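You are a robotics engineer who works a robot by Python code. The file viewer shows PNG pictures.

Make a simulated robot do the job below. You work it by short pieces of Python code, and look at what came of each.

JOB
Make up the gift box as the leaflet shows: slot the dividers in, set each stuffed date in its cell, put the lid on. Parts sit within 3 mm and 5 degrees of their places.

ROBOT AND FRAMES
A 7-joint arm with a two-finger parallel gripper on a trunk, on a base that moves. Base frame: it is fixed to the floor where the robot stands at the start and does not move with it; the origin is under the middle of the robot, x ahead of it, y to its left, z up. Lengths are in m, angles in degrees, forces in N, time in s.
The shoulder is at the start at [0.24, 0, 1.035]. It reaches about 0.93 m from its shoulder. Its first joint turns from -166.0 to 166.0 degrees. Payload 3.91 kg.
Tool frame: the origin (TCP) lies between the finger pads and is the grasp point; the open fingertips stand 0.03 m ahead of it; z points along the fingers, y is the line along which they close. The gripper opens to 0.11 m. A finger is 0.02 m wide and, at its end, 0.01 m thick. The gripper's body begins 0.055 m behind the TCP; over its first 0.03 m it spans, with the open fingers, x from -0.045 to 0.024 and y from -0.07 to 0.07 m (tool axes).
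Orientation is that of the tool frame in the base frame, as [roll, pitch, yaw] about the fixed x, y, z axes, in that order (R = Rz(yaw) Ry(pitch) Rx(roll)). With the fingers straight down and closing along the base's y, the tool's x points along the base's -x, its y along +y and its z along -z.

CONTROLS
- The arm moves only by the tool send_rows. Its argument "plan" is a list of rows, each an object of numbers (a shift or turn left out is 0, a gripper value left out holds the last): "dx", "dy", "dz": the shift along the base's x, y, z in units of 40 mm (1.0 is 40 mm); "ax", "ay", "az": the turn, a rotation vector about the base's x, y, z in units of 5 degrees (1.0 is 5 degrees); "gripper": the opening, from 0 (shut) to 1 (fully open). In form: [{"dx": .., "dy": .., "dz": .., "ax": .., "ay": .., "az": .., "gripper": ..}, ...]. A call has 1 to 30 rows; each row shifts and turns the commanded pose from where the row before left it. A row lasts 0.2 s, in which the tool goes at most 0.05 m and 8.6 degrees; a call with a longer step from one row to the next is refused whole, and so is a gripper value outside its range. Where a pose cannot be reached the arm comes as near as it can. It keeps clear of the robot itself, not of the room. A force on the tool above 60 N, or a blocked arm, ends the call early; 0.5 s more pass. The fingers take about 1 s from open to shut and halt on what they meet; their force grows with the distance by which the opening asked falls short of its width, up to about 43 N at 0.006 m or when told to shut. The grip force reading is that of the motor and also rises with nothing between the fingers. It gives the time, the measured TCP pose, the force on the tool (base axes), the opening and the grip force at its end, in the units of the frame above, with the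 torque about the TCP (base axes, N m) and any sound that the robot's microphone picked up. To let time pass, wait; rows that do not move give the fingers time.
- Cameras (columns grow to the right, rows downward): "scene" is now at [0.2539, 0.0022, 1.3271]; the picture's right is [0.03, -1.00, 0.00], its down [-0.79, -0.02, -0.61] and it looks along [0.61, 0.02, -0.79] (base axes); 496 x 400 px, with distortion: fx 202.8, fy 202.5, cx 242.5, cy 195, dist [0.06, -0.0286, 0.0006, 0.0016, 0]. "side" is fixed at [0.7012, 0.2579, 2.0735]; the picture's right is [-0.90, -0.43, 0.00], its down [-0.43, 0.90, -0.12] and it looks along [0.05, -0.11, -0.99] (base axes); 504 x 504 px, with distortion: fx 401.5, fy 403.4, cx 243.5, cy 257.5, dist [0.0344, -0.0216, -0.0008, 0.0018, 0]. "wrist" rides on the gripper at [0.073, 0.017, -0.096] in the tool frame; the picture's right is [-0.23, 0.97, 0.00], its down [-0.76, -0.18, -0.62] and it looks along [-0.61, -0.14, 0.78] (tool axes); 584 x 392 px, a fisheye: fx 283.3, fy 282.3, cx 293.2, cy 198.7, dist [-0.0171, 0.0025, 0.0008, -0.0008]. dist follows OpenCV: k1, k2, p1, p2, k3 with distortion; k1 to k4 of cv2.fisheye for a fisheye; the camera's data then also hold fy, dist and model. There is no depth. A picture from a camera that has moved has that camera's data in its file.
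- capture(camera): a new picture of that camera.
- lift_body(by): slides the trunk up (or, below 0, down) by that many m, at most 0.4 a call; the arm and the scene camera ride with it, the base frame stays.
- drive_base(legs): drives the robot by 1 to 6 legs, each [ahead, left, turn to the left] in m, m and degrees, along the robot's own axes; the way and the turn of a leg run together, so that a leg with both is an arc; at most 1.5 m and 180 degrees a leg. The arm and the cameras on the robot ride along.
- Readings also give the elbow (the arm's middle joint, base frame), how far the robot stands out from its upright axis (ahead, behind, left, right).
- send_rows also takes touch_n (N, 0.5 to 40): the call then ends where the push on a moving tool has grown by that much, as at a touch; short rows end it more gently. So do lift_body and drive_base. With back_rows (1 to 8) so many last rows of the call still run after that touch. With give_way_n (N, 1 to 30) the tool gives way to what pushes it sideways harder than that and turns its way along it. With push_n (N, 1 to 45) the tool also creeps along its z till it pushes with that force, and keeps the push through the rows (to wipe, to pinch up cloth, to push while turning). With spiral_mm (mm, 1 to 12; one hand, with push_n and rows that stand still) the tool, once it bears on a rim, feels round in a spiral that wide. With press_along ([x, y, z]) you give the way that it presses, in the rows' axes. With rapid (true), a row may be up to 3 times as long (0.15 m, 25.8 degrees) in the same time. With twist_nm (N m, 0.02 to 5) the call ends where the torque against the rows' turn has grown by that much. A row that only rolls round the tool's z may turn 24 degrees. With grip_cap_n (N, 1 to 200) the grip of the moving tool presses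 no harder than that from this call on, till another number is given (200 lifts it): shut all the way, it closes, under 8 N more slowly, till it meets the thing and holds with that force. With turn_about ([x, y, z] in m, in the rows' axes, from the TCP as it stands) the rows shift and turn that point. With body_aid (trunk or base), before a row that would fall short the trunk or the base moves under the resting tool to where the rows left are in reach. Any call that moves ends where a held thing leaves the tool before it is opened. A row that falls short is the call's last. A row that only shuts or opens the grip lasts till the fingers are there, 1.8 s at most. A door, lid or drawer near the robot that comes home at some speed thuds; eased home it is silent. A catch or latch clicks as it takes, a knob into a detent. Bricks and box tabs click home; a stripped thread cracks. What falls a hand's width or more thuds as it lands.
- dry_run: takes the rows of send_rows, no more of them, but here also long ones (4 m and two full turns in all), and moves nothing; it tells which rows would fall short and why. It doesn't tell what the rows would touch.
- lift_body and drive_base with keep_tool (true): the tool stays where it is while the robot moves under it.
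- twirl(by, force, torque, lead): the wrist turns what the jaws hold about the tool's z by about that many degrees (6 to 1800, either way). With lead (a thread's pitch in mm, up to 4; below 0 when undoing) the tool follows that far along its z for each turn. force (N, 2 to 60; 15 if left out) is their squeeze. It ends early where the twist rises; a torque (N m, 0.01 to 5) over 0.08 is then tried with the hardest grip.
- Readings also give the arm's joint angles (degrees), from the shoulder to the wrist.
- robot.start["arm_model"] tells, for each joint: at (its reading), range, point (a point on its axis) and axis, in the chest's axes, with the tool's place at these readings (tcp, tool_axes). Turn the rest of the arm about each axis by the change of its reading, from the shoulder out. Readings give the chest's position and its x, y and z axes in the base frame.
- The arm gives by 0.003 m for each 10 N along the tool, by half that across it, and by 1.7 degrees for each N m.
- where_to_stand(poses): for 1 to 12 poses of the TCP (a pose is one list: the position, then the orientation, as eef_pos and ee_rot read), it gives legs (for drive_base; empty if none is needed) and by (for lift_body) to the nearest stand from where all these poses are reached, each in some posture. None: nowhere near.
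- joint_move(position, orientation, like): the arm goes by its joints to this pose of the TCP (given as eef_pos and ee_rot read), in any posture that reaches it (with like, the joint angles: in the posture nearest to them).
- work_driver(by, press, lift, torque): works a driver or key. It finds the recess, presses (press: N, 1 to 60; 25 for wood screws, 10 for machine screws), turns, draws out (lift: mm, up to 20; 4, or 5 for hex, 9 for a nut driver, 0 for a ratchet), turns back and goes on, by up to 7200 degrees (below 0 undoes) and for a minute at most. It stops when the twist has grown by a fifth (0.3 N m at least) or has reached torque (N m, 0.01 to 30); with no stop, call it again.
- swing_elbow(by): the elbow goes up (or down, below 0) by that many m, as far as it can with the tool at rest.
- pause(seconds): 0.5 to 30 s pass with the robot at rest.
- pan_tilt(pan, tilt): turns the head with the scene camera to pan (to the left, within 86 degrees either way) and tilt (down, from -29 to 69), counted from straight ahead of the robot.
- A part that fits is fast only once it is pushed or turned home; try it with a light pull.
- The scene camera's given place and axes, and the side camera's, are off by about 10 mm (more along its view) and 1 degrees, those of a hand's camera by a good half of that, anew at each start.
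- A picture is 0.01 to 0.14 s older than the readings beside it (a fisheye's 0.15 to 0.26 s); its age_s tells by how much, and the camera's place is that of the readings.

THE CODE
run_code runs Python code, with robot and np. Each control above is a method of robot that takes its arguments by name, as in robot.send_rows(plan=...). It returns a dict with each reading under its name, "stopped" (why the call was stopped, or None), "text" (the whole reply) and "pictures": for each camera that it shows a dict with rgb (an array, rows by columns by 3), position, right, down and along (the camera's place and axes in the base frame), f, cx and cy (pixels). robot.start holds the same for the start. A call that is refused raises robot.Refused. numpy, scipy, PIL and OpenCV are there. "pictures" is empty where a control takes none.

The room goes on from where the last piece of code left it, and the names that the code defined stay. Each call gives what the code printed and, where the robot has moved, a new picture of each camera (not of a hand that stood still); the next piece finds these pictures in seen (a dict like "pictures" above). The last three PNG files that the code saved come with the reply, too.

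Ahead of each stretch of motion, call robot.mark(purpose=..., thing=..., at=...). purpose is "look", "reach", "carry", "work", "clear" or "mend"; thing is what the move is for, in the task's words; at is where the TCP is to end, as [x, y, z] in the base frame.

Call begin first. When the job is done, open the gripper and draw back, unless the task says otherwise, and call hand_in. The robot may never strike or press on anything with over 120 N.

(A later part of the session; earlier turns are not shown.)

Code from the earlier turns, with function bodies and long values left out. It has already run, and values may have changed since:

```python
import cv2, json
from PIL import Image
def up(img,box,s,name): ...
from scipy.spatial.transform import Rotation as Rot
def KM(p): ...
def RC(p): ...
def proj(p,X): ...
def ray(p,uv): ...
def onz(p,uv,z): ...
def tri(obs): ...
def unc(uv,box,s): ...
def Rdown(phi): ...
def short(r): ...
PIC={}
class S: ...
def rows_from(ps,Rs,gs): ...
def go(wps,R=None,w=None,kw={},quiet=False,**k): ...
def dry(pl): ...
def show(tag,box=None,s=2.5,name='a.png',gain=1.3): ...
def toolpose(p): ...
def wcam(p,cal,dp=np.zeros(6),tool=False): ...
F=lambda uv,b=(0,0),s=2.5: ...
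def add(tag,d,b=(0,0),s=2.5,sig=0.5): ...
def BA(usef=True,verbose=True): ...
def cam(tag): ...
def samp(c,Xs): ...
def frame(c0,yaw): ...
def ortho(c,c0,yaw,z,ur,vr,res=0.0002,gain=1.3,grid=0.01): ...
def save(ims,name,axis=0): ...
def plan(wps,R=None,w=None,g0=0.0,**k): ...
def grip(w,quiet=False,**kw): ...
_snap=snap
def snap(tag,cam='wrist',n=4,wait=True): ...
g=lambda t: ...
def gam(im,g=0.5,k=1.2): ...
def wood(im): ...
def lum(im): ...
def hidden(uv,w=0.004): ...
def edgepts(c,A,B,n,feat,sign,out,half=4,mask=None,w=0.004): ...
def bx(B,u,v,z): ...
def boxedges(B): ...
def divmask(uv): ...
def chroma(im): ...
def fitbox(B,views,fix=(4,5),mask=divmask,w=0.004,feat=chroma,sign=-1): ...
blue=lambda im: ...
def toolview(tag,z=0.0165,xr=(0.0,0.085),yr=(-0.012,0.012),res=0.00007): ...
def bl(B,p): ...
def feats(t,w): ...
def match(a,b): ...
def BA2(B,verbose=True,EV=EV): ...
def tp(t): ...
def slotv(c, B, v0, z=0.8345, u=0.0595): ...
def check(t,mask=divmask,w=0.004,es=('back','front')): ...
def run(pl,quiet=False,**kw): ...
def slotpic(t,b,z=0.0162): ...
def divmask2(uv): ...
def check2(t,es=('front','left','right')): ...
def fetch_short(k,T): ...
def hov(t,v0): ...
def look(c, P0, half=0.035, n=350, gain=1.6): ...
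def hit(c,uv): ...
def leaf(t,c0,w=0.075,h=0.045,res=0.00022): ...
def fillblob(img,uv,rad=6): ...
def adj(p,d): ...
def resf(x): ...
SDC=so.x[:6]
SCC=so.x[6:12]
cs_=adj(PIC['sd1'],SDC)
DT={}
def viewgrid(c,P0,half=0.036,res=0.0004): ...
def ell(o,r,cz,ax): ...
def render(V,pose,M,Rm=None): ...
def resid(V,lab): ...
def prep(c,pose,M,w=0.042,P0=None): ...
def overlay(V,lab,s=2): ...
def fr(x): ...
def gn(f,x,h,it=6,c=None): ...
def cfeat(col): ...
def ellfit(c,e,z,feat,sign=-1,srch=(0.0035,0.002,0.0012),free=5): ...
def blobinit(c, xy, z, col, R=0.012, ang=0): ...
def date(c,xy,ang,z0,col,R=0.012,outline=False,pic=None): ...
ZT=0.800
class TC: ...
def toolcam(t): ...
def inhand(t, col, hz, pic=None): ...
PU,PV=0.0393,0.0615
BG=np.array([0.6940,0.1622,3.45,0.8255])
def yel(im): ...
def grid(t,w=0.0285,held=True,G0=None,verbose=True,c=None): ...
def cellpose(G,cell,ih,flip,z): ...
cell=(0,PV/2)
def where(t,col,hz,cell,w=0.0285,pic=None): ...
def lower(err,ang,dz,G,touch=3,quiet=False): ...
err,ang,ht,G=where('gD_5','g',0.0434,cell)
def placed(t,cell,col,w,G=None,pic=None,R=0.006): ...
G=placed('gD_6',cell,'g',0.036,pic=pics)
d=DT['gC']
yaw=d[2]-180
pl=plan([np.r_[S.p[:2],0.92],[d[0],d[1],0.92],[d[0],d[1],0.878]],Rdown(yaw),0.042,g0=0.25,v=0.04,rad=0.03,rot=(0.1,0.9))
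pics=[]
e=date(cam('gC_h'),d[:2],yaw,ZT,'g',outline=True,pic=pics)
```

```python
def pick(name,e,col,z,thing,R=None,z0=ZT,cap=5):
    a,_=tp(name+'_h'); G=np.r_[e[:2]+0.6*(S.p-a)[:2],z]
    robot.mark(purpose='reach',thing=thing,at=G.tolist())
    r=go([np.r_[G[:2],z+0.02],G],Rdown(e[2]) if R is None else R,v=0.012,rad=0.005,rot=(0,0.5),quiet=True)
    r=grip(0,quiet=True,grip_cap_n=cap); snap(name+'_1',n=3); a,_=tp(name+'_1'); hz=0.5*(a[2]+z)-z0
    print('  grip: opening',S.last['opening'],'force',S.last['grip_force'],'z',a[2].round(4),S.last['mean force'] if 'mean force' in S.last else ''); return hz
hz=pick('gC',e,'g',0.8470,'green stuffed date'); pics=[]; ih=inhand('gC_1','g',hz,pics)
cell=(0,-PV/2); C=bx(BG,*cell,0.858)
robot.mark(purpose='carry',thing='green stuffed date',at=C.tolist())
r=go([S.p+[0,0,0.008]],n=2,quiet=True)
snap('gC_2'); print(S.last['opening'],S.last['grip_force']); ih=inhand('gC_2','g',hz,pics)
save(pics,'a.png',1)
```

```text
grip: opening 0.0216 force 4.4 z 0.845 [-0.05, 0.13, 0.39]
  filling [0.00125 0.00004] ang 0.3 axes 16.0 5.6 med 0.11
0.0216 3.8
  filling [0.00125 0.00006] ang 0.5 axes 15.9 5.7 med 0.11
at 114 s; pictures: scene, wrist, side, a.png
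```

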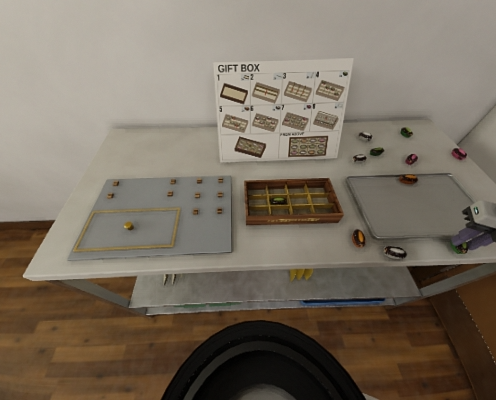

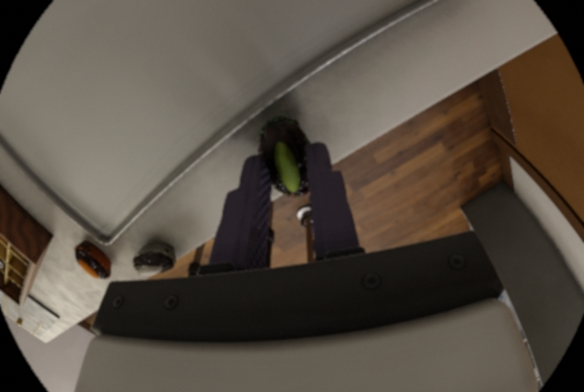

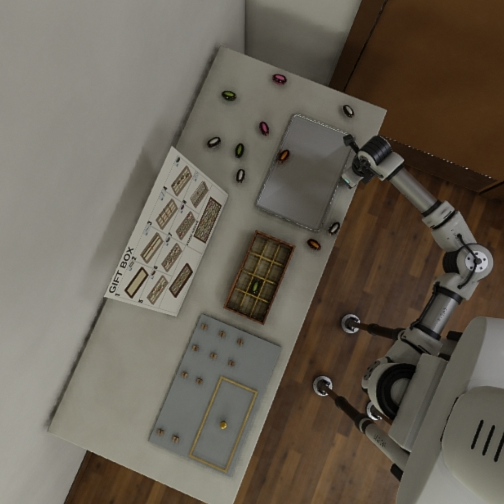

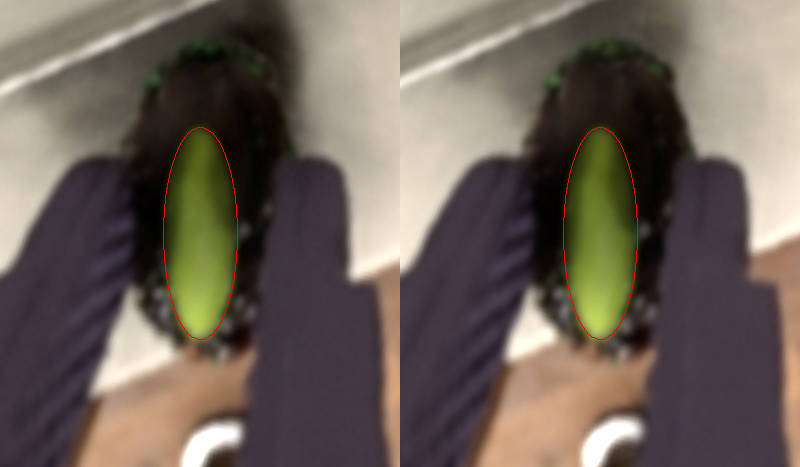

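```python
BG=np.array([0.6942,0.1619,3.33,0.8258])
T,phi=cellpose(BG,cell,ih,-1,0.874)
r=go([np.r_[S.p[:2],0.915],np.r_[T[:2],0.915],T],Rdown(phi),v=0.035,rad=0.03,rot=(0.1,0.88))
snap('gC_4',n=6); err,ang,ht,G=where('gC_4','g',hz,cell,w=0.022)
save(ortho(cam('gC_4'),G[:2],G[2],G[3],(-0.075,0.075),(-0.14,0.14),0.0002,gain=1.8),'a.png')
```

```text
{'stopped': None, 'time_s': 117.9, 'eef_pos': [0.695, 0.1323, 0.8735], 'ee_rot': [179.8, 0.1, -87.3], 'force': [-1.1, 0.6, -0.1], 'moment': [0.0, -0.02, -0.03], 'opening': 0.0216, 'grip_force': 4.4, 'joint angles': [78.4, 104.8, -92.2, 117.4, -77.5, 81.4, 125.0]}
    joints allow a turn about the tool's z of: [50.0, -300.0]
   err mm [-0.9 -0.1 -0.5] deg [ 0.09  0.2  -0.11]
  grid [0.69359 0.16104 3.11891 0.82529] n 57 38 med 0.01
  filling [ 0.0013  -0.00009] ang 0.6 axes 15.9 5.5 med 0.10
  date off its place: du 0.17 dv 0.66 ang 0.2; tips over dividers 17.7
at 118 s; pictures: scene, wrist, side, a.png
```

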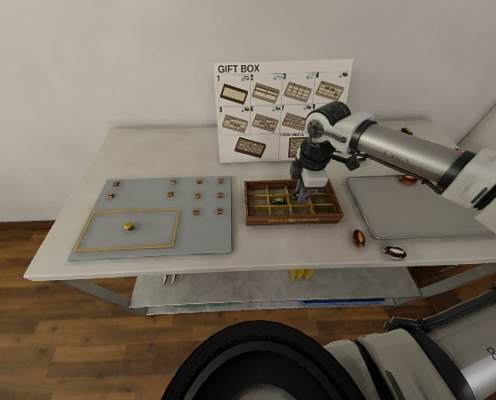

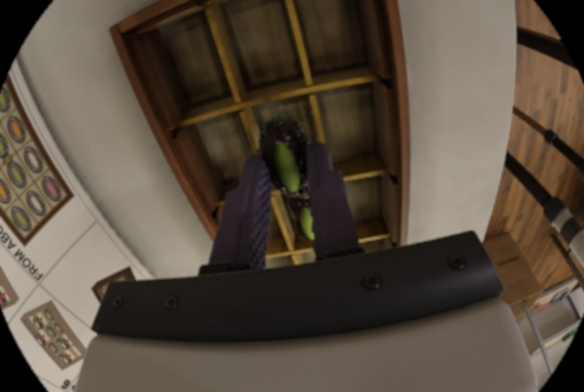

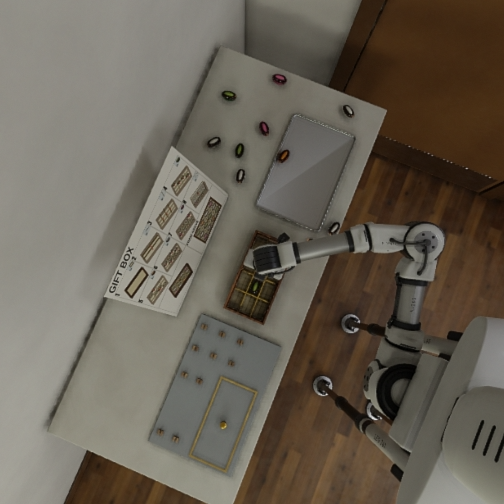

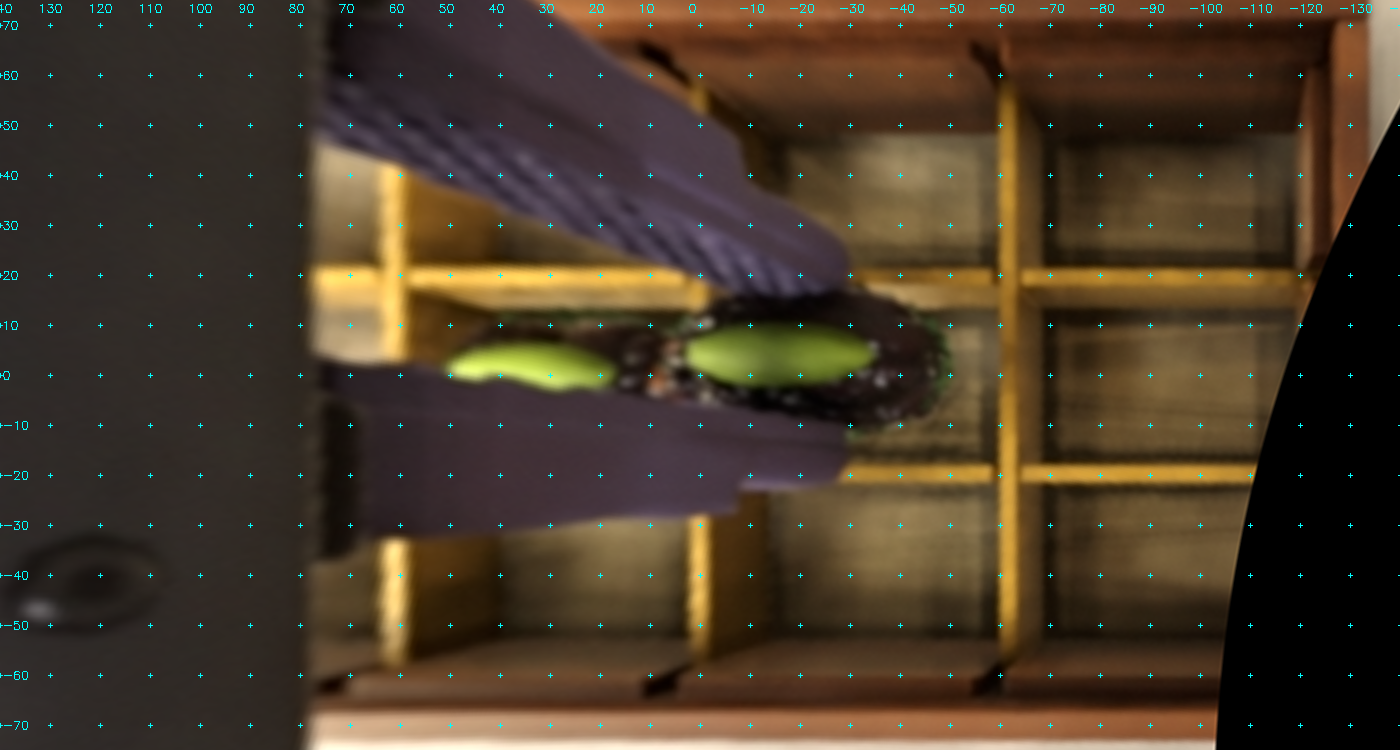

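```python
def placed(t,cell,col,w,G=None,pic=None,R=0.006):
    G=grid(t,w,held=True) if G is None else G
    e=date(cam(t),bx(G,*cell,0)[:2],G[2]+90,G[3]-0.0181,col,R=R,pic=pic); l=bl(G,[e[0],e[1],0])
    print('  placed %s (%.0f,%.0f): du %.2f dv %.2f ang %.1f'%(col,cell[0]*1e3,cell[1]*1e3,(l[0]-cell[0])*1e3,(l[1]-cell[1])*1e3,(e[2]-G[2])%180-90)); return G
r=lower(err,ang,ht+0.002,G,quiet=True); print(r['stopped'],r['eef_pos'],r['force'])
snap('gC_5',n=6); err,ang,ht,G=where('gC_5','g',hz,cell,w=0.022)
if np.abs(err).max()<0.0013:
    robot.mark(purpose='clear',thing='green stuffed date',at=[S.p[0],S.p[1],0.91])
    r=grip(0.0252,quiet=True); print(r['time_s'],r['opening'],r['grip_force'])
    _snap('gC_6a',n=2)
    snap('gC_6',n=6); print(S.last['time_s'],S.last['opening']); pics=[]; G=placed('gC_6',cell,'g',0.025,pic=pics)
    save([np.clip(PIC[t]['rgb'][100:280,200:380]*2,0,255).astype(np.uint8).repeat(3,0).repeat(3,1) for t in('gC_5','gC_6a','gC_6')],'a.png',1)
```

```text
stopped in row 6: the force on the tool changed by as much as was asked; the commanded pose now lies on the row's line, as far along as the tool got [0.6966, 0.1319, 0.8587] [0.5, -0.5, 1.7]
  grid [0.69376 0.16231 3.16219 0.82703] n 54 33 med 0.08
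  filling [ 0.00129 -0.00008] ang 0.4 axes 15.9 5.5 med 0.09
  date off its place: du 1.30 dv -0.80 ang -0.0; tips over dividers 1.7
121.3 0.0257 0.0
121.8 0.0257
  grid [0.69372 0.16224 3.20304 0.82739] n 55 32 med 0.01
  filling [0.69659 0.13022] ang 93.1 axes 15.7 5.4 med 0.09
  placed g (0,-31): du 1.07 dv -1.38 ang -0.1
at 122 s; pictures: scene, wrist, side, a.png
```

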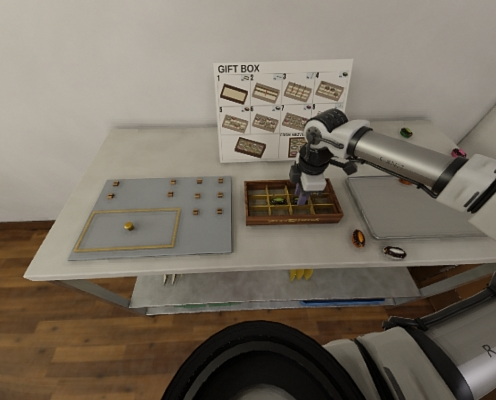

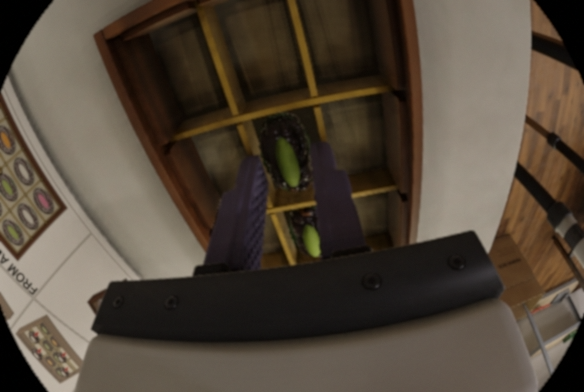

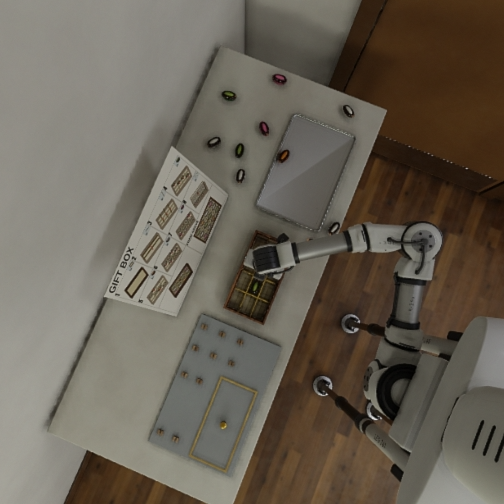

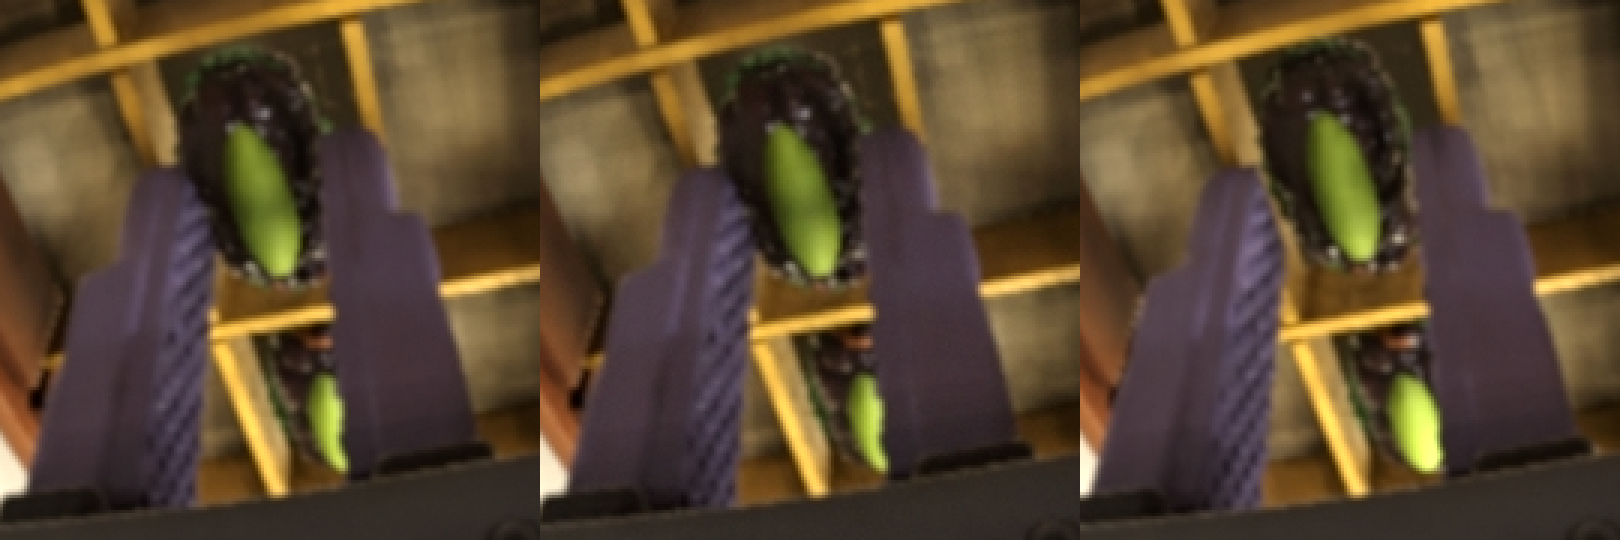

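```python
for uv in [(222,47),(185,125),(50,428)]: print('table back',onz(cs_,uv,0.80))
c1_=adj(PIC['sc1'],SCC)
print('leaf BR',tri([(cs_,unc((830,357),(90,135),6)),(c1_,unc((533,545),(230,50),5))]),'TR',tri([(cs_,unc((492,66),(90,135),6)),(c1_,unc((617,43),(230,50),5))]))
for uv in [(385,148),(504,185)]: print('door foot',onz(cs_,uv,0.0))
r=go([np.r_[S.p[:2],0.925]],w=0.036,g0=0.6,v=0.03,quiet=True)
robot.mark(purpose='reach',thing='green stuffed date',at=[1.045,-0.3285,0.848])
p0=S.p.copy(); r=robot.drive_base(legs=[[0.07,-0.525,0]]); S.last=r; print(r['text'])
```

```text
table back [[ 1.1471 -0.4889  0.8   ]]
table back [[ 1.1363 -0.1887  0.8   ]]
table back [[1.0687 0.8497 0.8   ]]
leaf BR (array([ 0.9031, -0.0385,  0.8016]), [array([-0.2,  0.2]), array([0.3, 0. ])]) TR (array([ 1.0453, -0.0267,  1.0704]), [array([-0.5,  0.5]), array([ 0.6, -0. ])])
door foot [[ 0.4021 -0.8135  0.    ]]
door foot [[-0.229  -0.8893  0.    ]]
time_s: 127.8
eef_pos: [0.7665, -0.3896, 0.9252]
ee_rot: [179.8, 0.2, -86.9]
force: [-0.5, -0.5, 0.1]
moment: [0.0, -0.01, 0.02]
opening: 0.0364
grip_force: 0.0
joint angles: [79.4, 108.5, -86.8, 115.9, -71.7, 84.9, 123.4]
elbow: [0.4554, -0.5785, 1.1525]
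trunk travel left (down, up): [-0.55, 0.132]
robot x, y, heading: [0.1206, -0.2458, 0.4]
stands out: [0.704, 0.34, 0.34, 0.405]
chest position: [0.2606, -0.2475, 1.035]
chest axes: [[1.0, 0.0034, 0.0001], [-0.0034, 1.0, 0.0006], [-0.0001, -0.0006, 1.0]]
head pan, tilt: [1.5, 52.4]
at 128 s; pictures: scene, wrist, side
```

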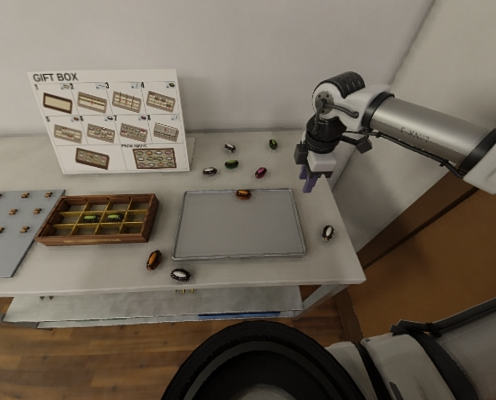

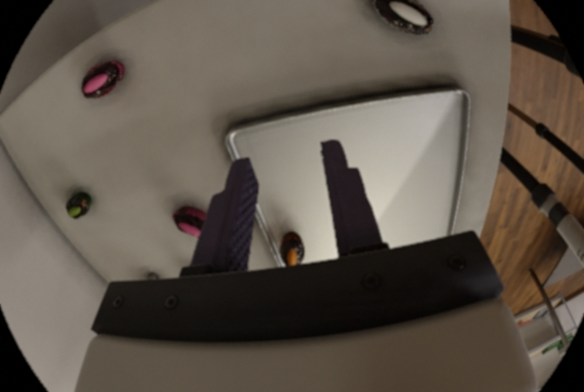

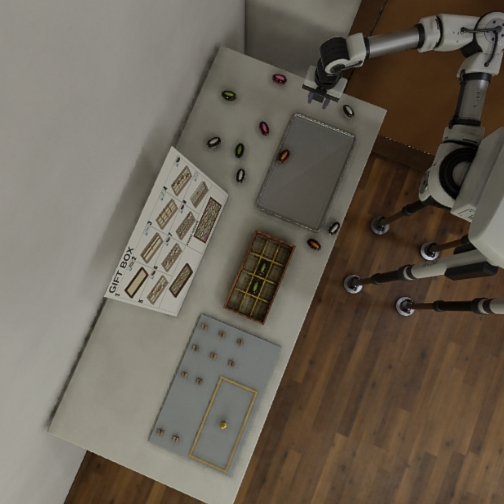

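```python
S.p=np.array(r['eef_pos']); S.R=Rot.from_euler('xyz',[180,0,-86.9],degrees=True)
S.last=robot.pause(seconds=0.5); print(S.last['eef_pos'],S.last['ee_rot'])
snap('scB','scene'); snap('sdB','side'); snap('wB0')
c0_=adj(PIC['sc0'],SCC); cB_=adj(PIC['scB'],SCC)
def plan2(c,uv): r_=ray(c,uv)[0]; return c['position'][:2],r_[:2]/np.linalg.norm(r_[:2])
def inter(a,b): t=np.linalg.solve(np.c_[a[1],-b[1]],b[0]-a[0]); return a[0]+t[0]*a[1]
for uv in [unc((415,450),(250,0),3),unc((590,200),(250,0),3)]:
    print('corner',inter(plan2(cs_,unc((279,120),(180,0),4.3)),plan2(c0_,uv)))
def drawpts(c,pts,box,s,gain=1.5):
    im=np.array(Image.fromarray(gam(c['rgb'],0.7,gain)[box[1]:box[3],box[0]:box[2]]).resize(((box[2]-box[0])*s,(box[3]-box[1])*s),Image.BICUBIC))
    for q in proj(c,pts): cv2.drawMarker(im,tuple(int(v) for v in (q-box[:2]+0.5)*s),(255,0,0),0,9,1)
    return im
Rm=S.R.as_matrix(); pts=[S.p+Rm@[x,0.02,-0.098] for x in(0.077,0.097,0.117,0.137)]+[S.p+Rm@[0,y,0.03] for y in(-0.018,0.018)]
save(drawpts(cB_,pts,(285,60,400,200),8),'a.png'); save(drawpts(adj(PIC['sdB'],SDC),pts,(285,15,385,115),9),'b.png')
show('scB',(180,0,440,200),5,'c.png',gain=1.5)
```

```text
[0.7669, -0.3892, 0.9254] [179.7, 0.1, -86.9]
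corner [ 1.1998 -0.7621]
corner [ 1.1983 -0.7593]
at 129 s; pictures: scene, wrist, side, a.png, b.png, c.png
```

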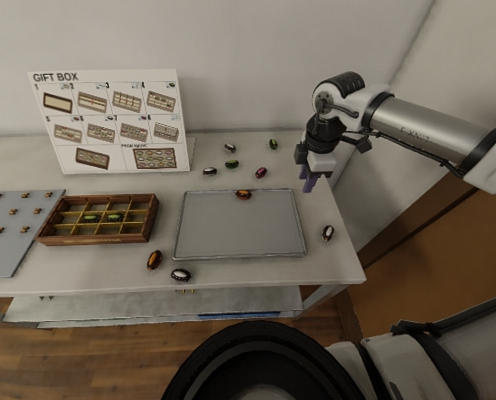

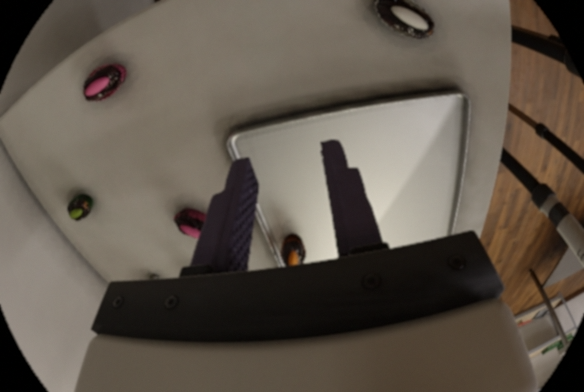

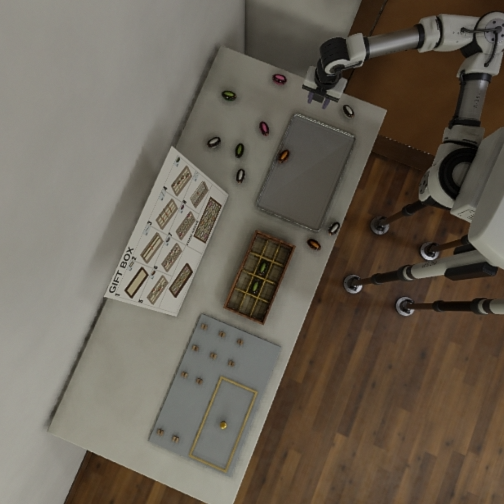

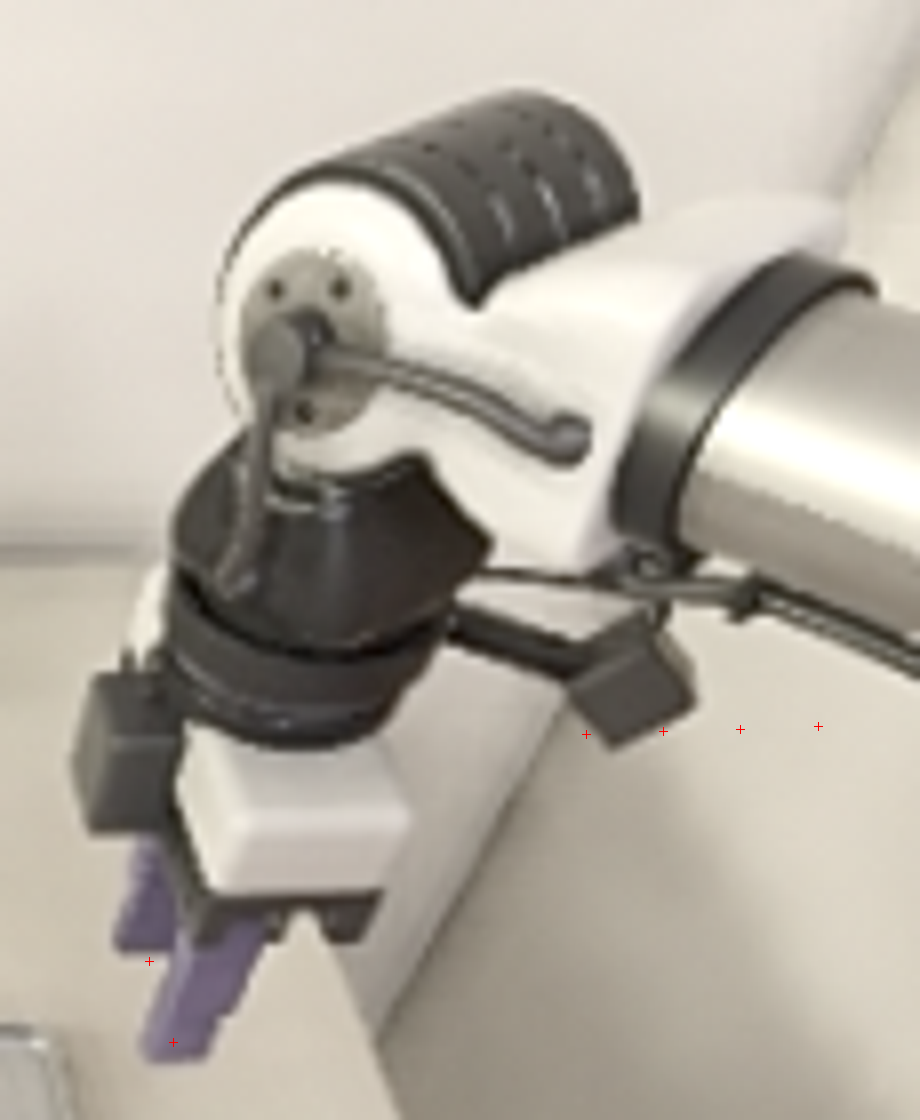

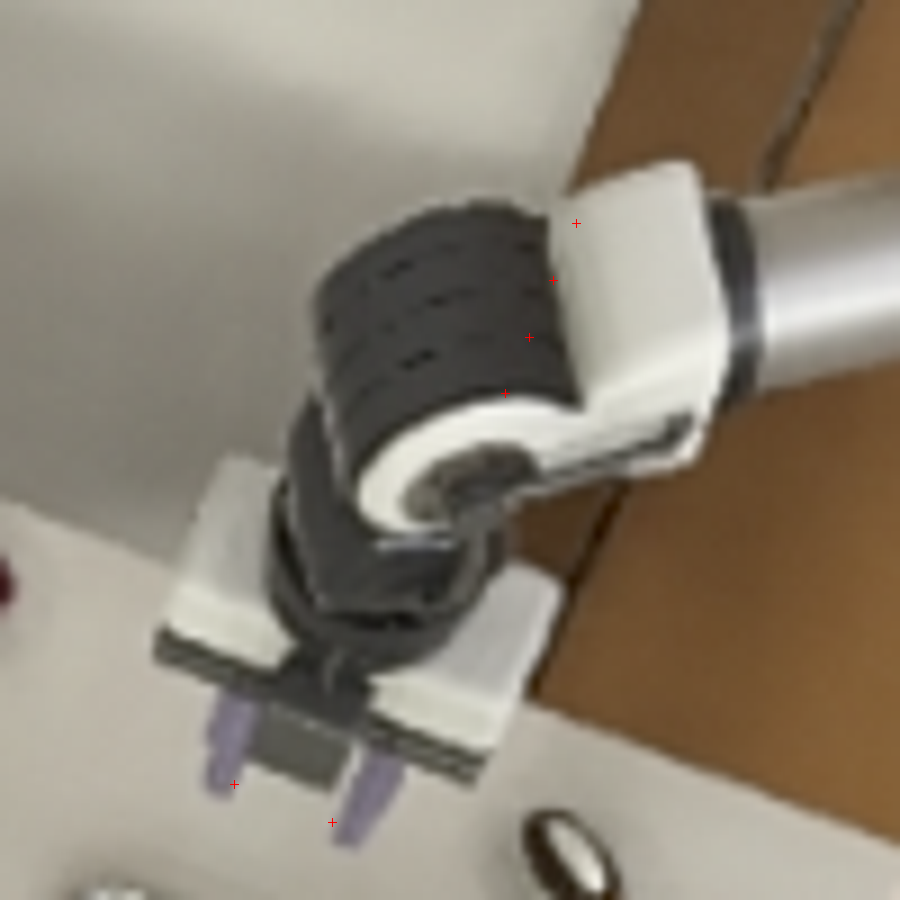

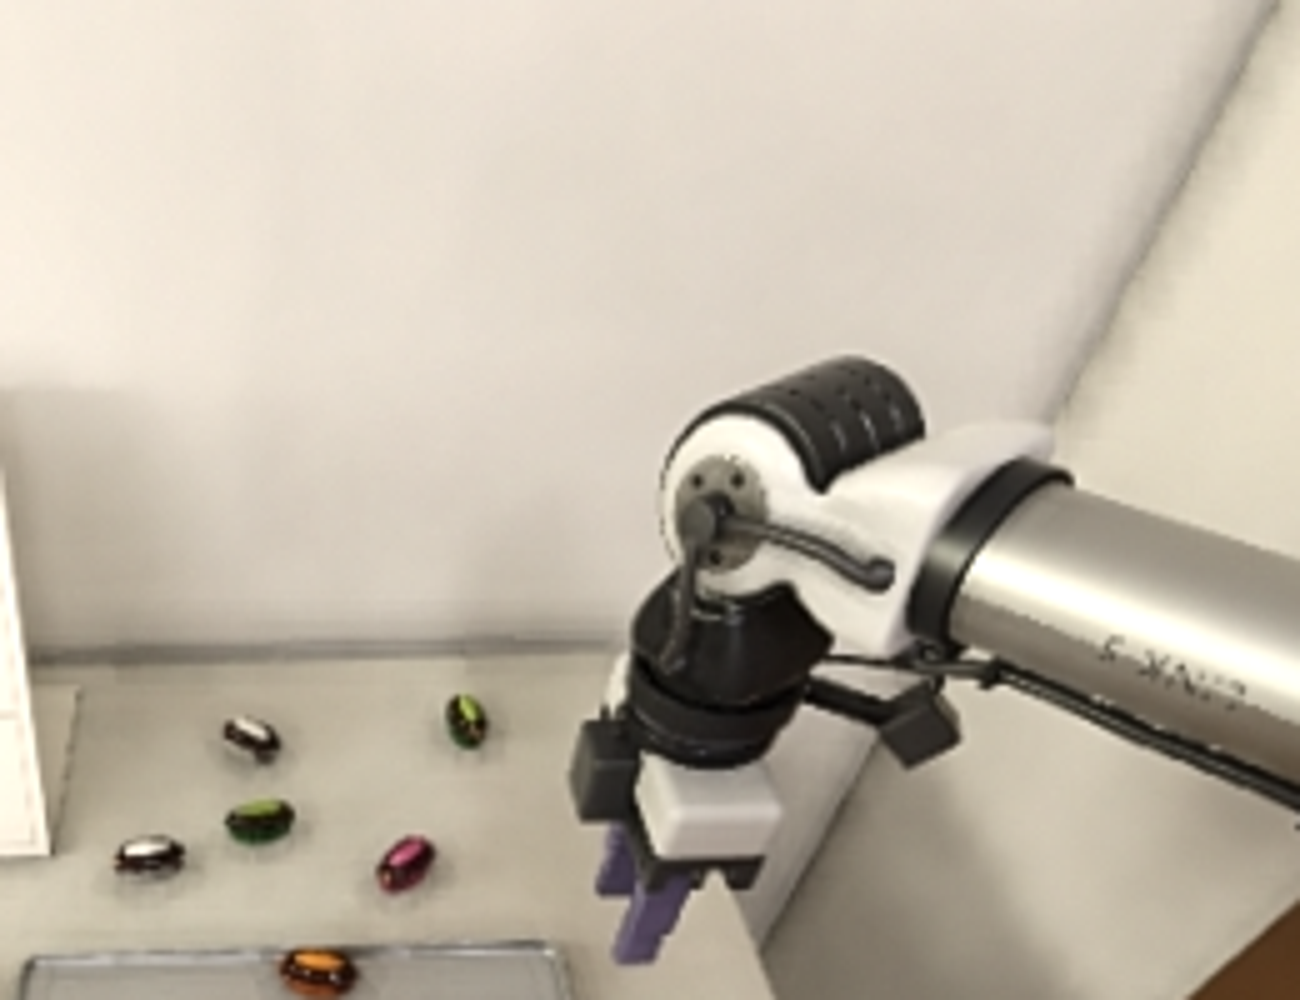

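```python
S.p=np.array([0.7667,-0.3894,0.9253])
d=DT['gA']; ax_=np.array([np.cos(np.radians(d[2])),np.sin(np.radians(d[2]))]); H=np.r_[d[:2]-0.003*ax_,0.878]
robot.mark(purpose='reach',thing='green stuffed date',at=[H[0],H[1],0.848])
dry(plan([H+[-0.03,-0.004,0.015],H],Rdown(d[2]),v=0.035))
r=go([H+[-0.03,-0.004,0.015]],Rdown(d[2]),v=0.035)
r=go([H],n=4,kw=dict(touch_n=4))
snap('gA_h',n=6); pics=[]; e=date(cam('gA_h'),d[:2],d[2],ZT,'g',outline=True,pic=pics); print(tp('gA_h')[0],S.p); save(pics,'a.png')
```

```text
every row is in reach
{'stopped': None, 'time_s': 132.9, 'eef_pos': [1.0122, -0.3338, 0.8922], 'ee_rot': [179.9, 0.2, 22.5], 'force': [0.0, -0.3, 0.3], 'moment': [0.02, -0.01, 0.02], 'opening': 0.0364, 'grip_force': 0.0, 'joint angles': [37.3, 97.5, -92.3, 59.1, -82.6, 92.2, -0.4]}
    joints allow a turn about the tool's z of: [170.0, -170.0]
   err mm [ 0.2 -0.1 -0.8] deg [-0.17  0.15  0.32]
{'stopped': None, 'time_s': 134.8, 'eef_pos': [1.0428, -0.3284, 0.8764], 'ee_rot': [180.0, 0.2, 22.4], 'force': [-1.5, 0.3, -0.7], 'moment': [0.0, 0.01, -0.02], 'opening': 0.0364, 'grip_force': 0.0, 'joint angles': [30.2, 95.7, -93.5, 46.3, -83.6, 91.7, -6.0]}
    joints allow a turn about the tool's z of: [180.0, -160.0]
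   err mm [ 0.8  1.3 -1.6] deg [-0.08  0.19  0.22]
  filling [ 1.04447 -0.33188] ang 11.6 axes 15.8 5.7 med 0.11
  outline [ 1.04423 -0.33198] ang 12.2 axes 24.7 14.0 med 0.26
[ 1.0431 -0.3293  0.8765] [ 1.042  -0.3297  0.878 ]
at 135 s; pictures: scene, wrist, side, a.png
```

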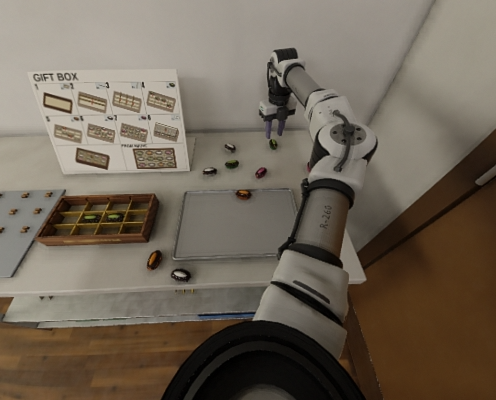

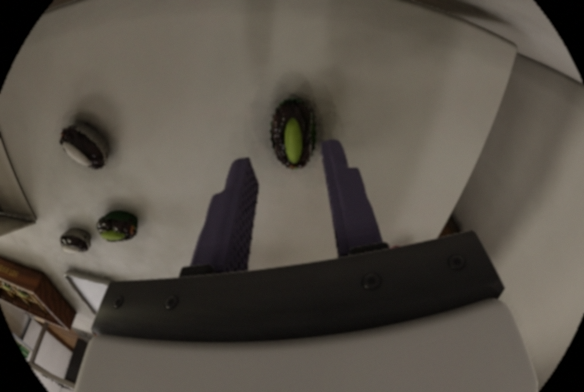

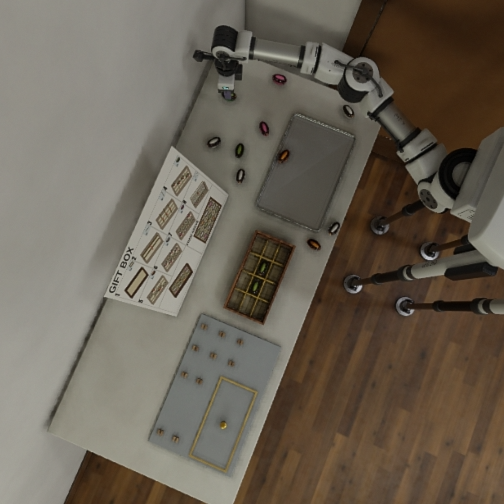

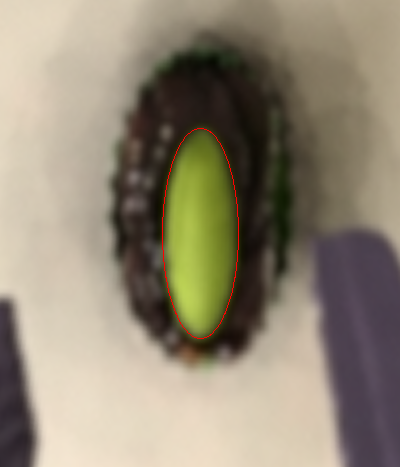

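```python
e2=e.copy(); e2[:2]-=0.002*np.array([np.cos(np.radians(e[2])),np.sin(np.radians(e[2]))])
hz=pick('gA',e2,'g',0.8485,'green stuffed date'); pics=[]; ih=inhand('gA_1','g',hz,pics)
cell=(-PU,-1.5*PV); C=bx(BG,*cell,0.867)
robot.mark(purpose='carry',thing='green stuffed date',at=C.tolist())
r=go([S.p+[0,0,0.008]],n=2,quiet=True)
snap('gA_2'); print(S.last['opening'],S.last['grip_force']); ih=inhand('gA_2','g',hz,pics)
save(pics,'a.png',1)
```

```text
grip: opening 0.0197 force 4.8 z 0.8476 [-0.02, 0.24, 0.08]
  filling [0.00061 0.00009] ang -0.4 axes 16.0 5.6 med 0.09
0.0197 4.9
  filling [0.00068 0.0001 ] ang -0.3 axes 15.9 5.6 med 0.09
at 140 s; pictures: scene, wrist, side, a.png
```

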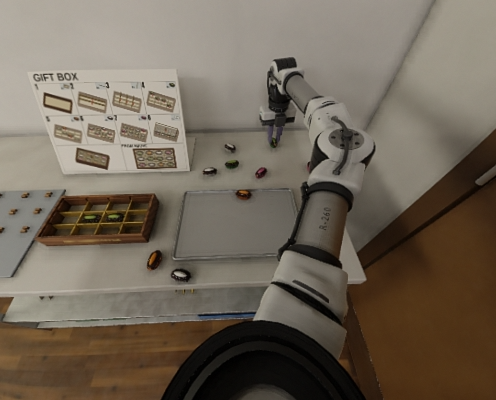

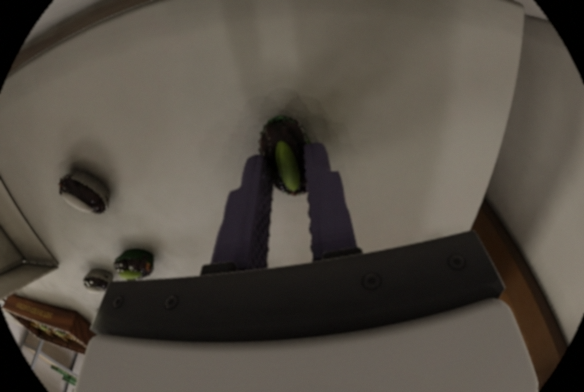

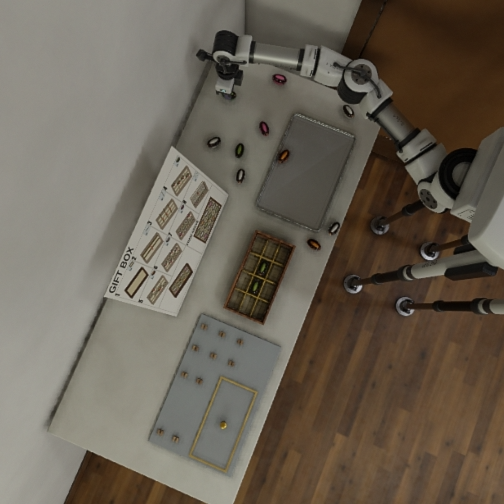

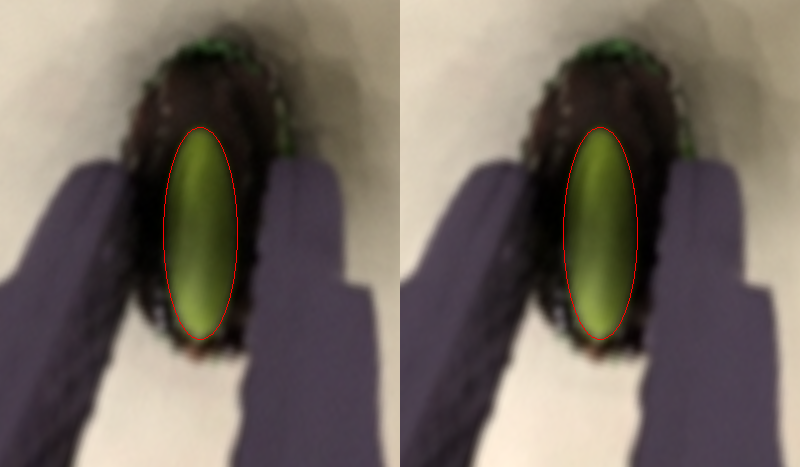

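```python
T,phi=cellpose(BG,cell,ih,1,0.880)
pl=plan([np.r_[S.p[:2]+[-0.01,0.005],0.915],np.r_[T[:2],0.915],T],Rdown(phi),v=0.04,rad=0.03,rot=(0.1,0.9)); dry(pl)
r=run(pl)
snap('gA_4',n=6); err,ang,ht,G=where('gA_4','g',hz,cell,w=0.020)
for cl in[(0,PV/2),(0,-PV/2)]:
    try: placed('gA_4',cl,'g',0.02,G=G)
    except Exception as ex: print(ex)
save(ortho(cam('gA_4'),G[:2],G[2],G[3],(-0.075,0.075),(-0.14,0.14),0.0002,gain=1.8),'a.png')
```

```text
every row is in reach
{'stopped': None, 'time_s': 144.3, 'eef_pos': [0.6608, 0.0672, 0.8781], 'ee_rot': [179.7, 0.0, 93.5], 'force': [-0.9, 1.1, -0.7], 'moment': [-0.01, -0.03, 0.0], 'opening': 0.0197, 'grip_force': 5.1, 'joint angles': [12.8, 98.7, -88.0, 117.0, -81.6, 87.9, 10.9]}
    joints allow a turn about the tool's z of: [170.0, -180.0]
   err mm [ 0.3  0.4 -1.9] deg [ 0.02 -0.3  -0.08]
  grid [0.6935  0.1614  3.24517 0.8259 ] n 50 27 med 0.00
  filling [0.00092 0.0002 ] ang -0.2 axes 16.0 5.7 med 0.09
  date off its place: du 0.95 dv 1.02 ang 0.1; tips over dividers 23.3
  filling [0.69176 0.1861 ] ang 93.2 axes 15.3 5.3 med 0.00
  placed g (0,31): du -0.34 dv -5.99 ang 0.0
  filling [0.69645 0.13051] ang 93.5 axes 15.8 5.6 med 0.07
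  placed g (0,-31): du 1.19 dv -0.26 ang 0.2
at 145 s; pictures: scene, wrist, side, a.png
```

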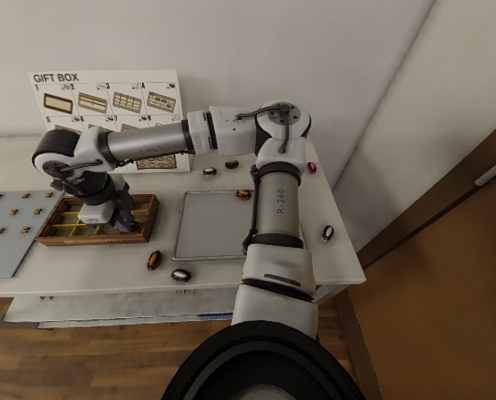

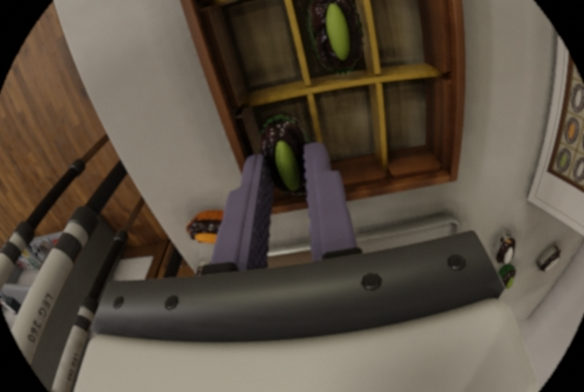

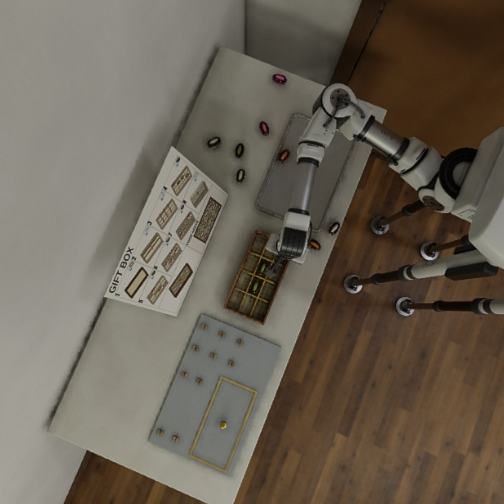

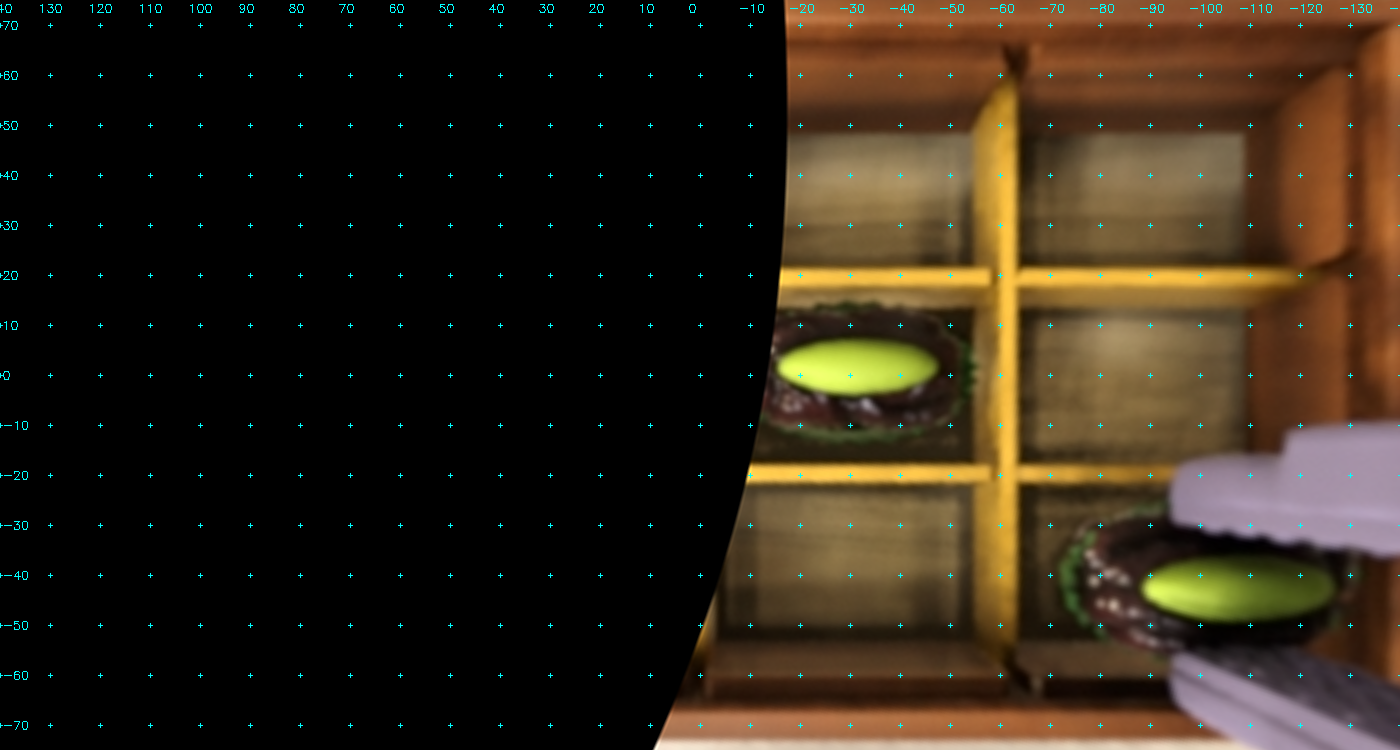

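```python
def setdown(name,col,hz,cell,err,ang,ht,G,thing,lim=0.0010):
    w=S.last['opening']; outer=abs(cell[0])>0.01; aim=np.array([-np.sign(cell[0])*0.0003,0])
    tgt=0.0118 if outer else 0.0028
    r=lower(err-aim,ang,ht-tgt,G,touch=3,quiet=True); print('  lowered:',r['stopped'],r['force'])
    snap(name+'_5',n=4); err,ang,ht,G=where(name+'_5',col,hz,cell,w=w)
    if np.abs(err-aim).max()>lim:
        o,eu,ev=frame(G[:2],G[2]); d=(err-aim)*0.85; go([S.p-d[0]*eu-d[1]*ev],n=2,quiet=True,kw=dict(touch_n=3))
        snap(name+'_5b',n=4); err,ang,ht,G=where(name+'_5b',col,hz,cell,w=w)
    if np.abs(err).max()>0.0016 or abs(ang)>2.5: print('NOT RELEASED'); return False
    robot.mark(purpose='clear',thing=thing,at=[S.p[0],S.p[1],0.915])
    r=grip(S.last['opening']+0.0033,quiet=True); print('  opened',r['opening'],r['force'])
    snap(name+'_6',n=4); pics=[]; G=placed(name+'_6',cell,col,w+0.004,pic=pics)
    save(ortho(cam(name+'_6'),G[:2],G[2],G[3]+0.0034,(-0.075,0.075),(max(-0.14,cell[1]-0.05),min(0.14,cell[1]+0.09)),0.0002,gain=1.8),'a.png'); return True
setdown('gA','g',hz,cell,err,ang,ht,G,'green stuffed date')
```

```text
lowered: None [-0.4, -0.8, 0.9]
  grid [0.69431 0.16152 3.30393 0.82573] n 50 27 med 0.01
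  filling [0.00086 0.00017] ang -0.1 axes 16.0 5.7 med 0.08
  date off its place: du 1.24 dv 1.75 ang 0.1; tips over dividers 12.2
  grid [0.69473 0.16066 3.21926 0.8262 ] n 49 27 med 0.00
  filling [0.00088 0.00016] ang -0.1 axes 16.0 5.6 med 0.09
  date off its place: du 0.26 dv -0.29 ang 0.2; tips over dividers 12.2
  opened 0.0223 [0.0, -0.2, 0.6]
  grid [0.69444 0.16059 3.17787 0.82618] n 49 27 med 0.00
  filling [0.66077 0.06652] ang 93.7 axes 16.0 5.7 med 0.07
  placed g (-39,-92): du 0.47 dv 0.18 ang 0.6
at 149 s; pictures: scene, wrist, side, a.png
```

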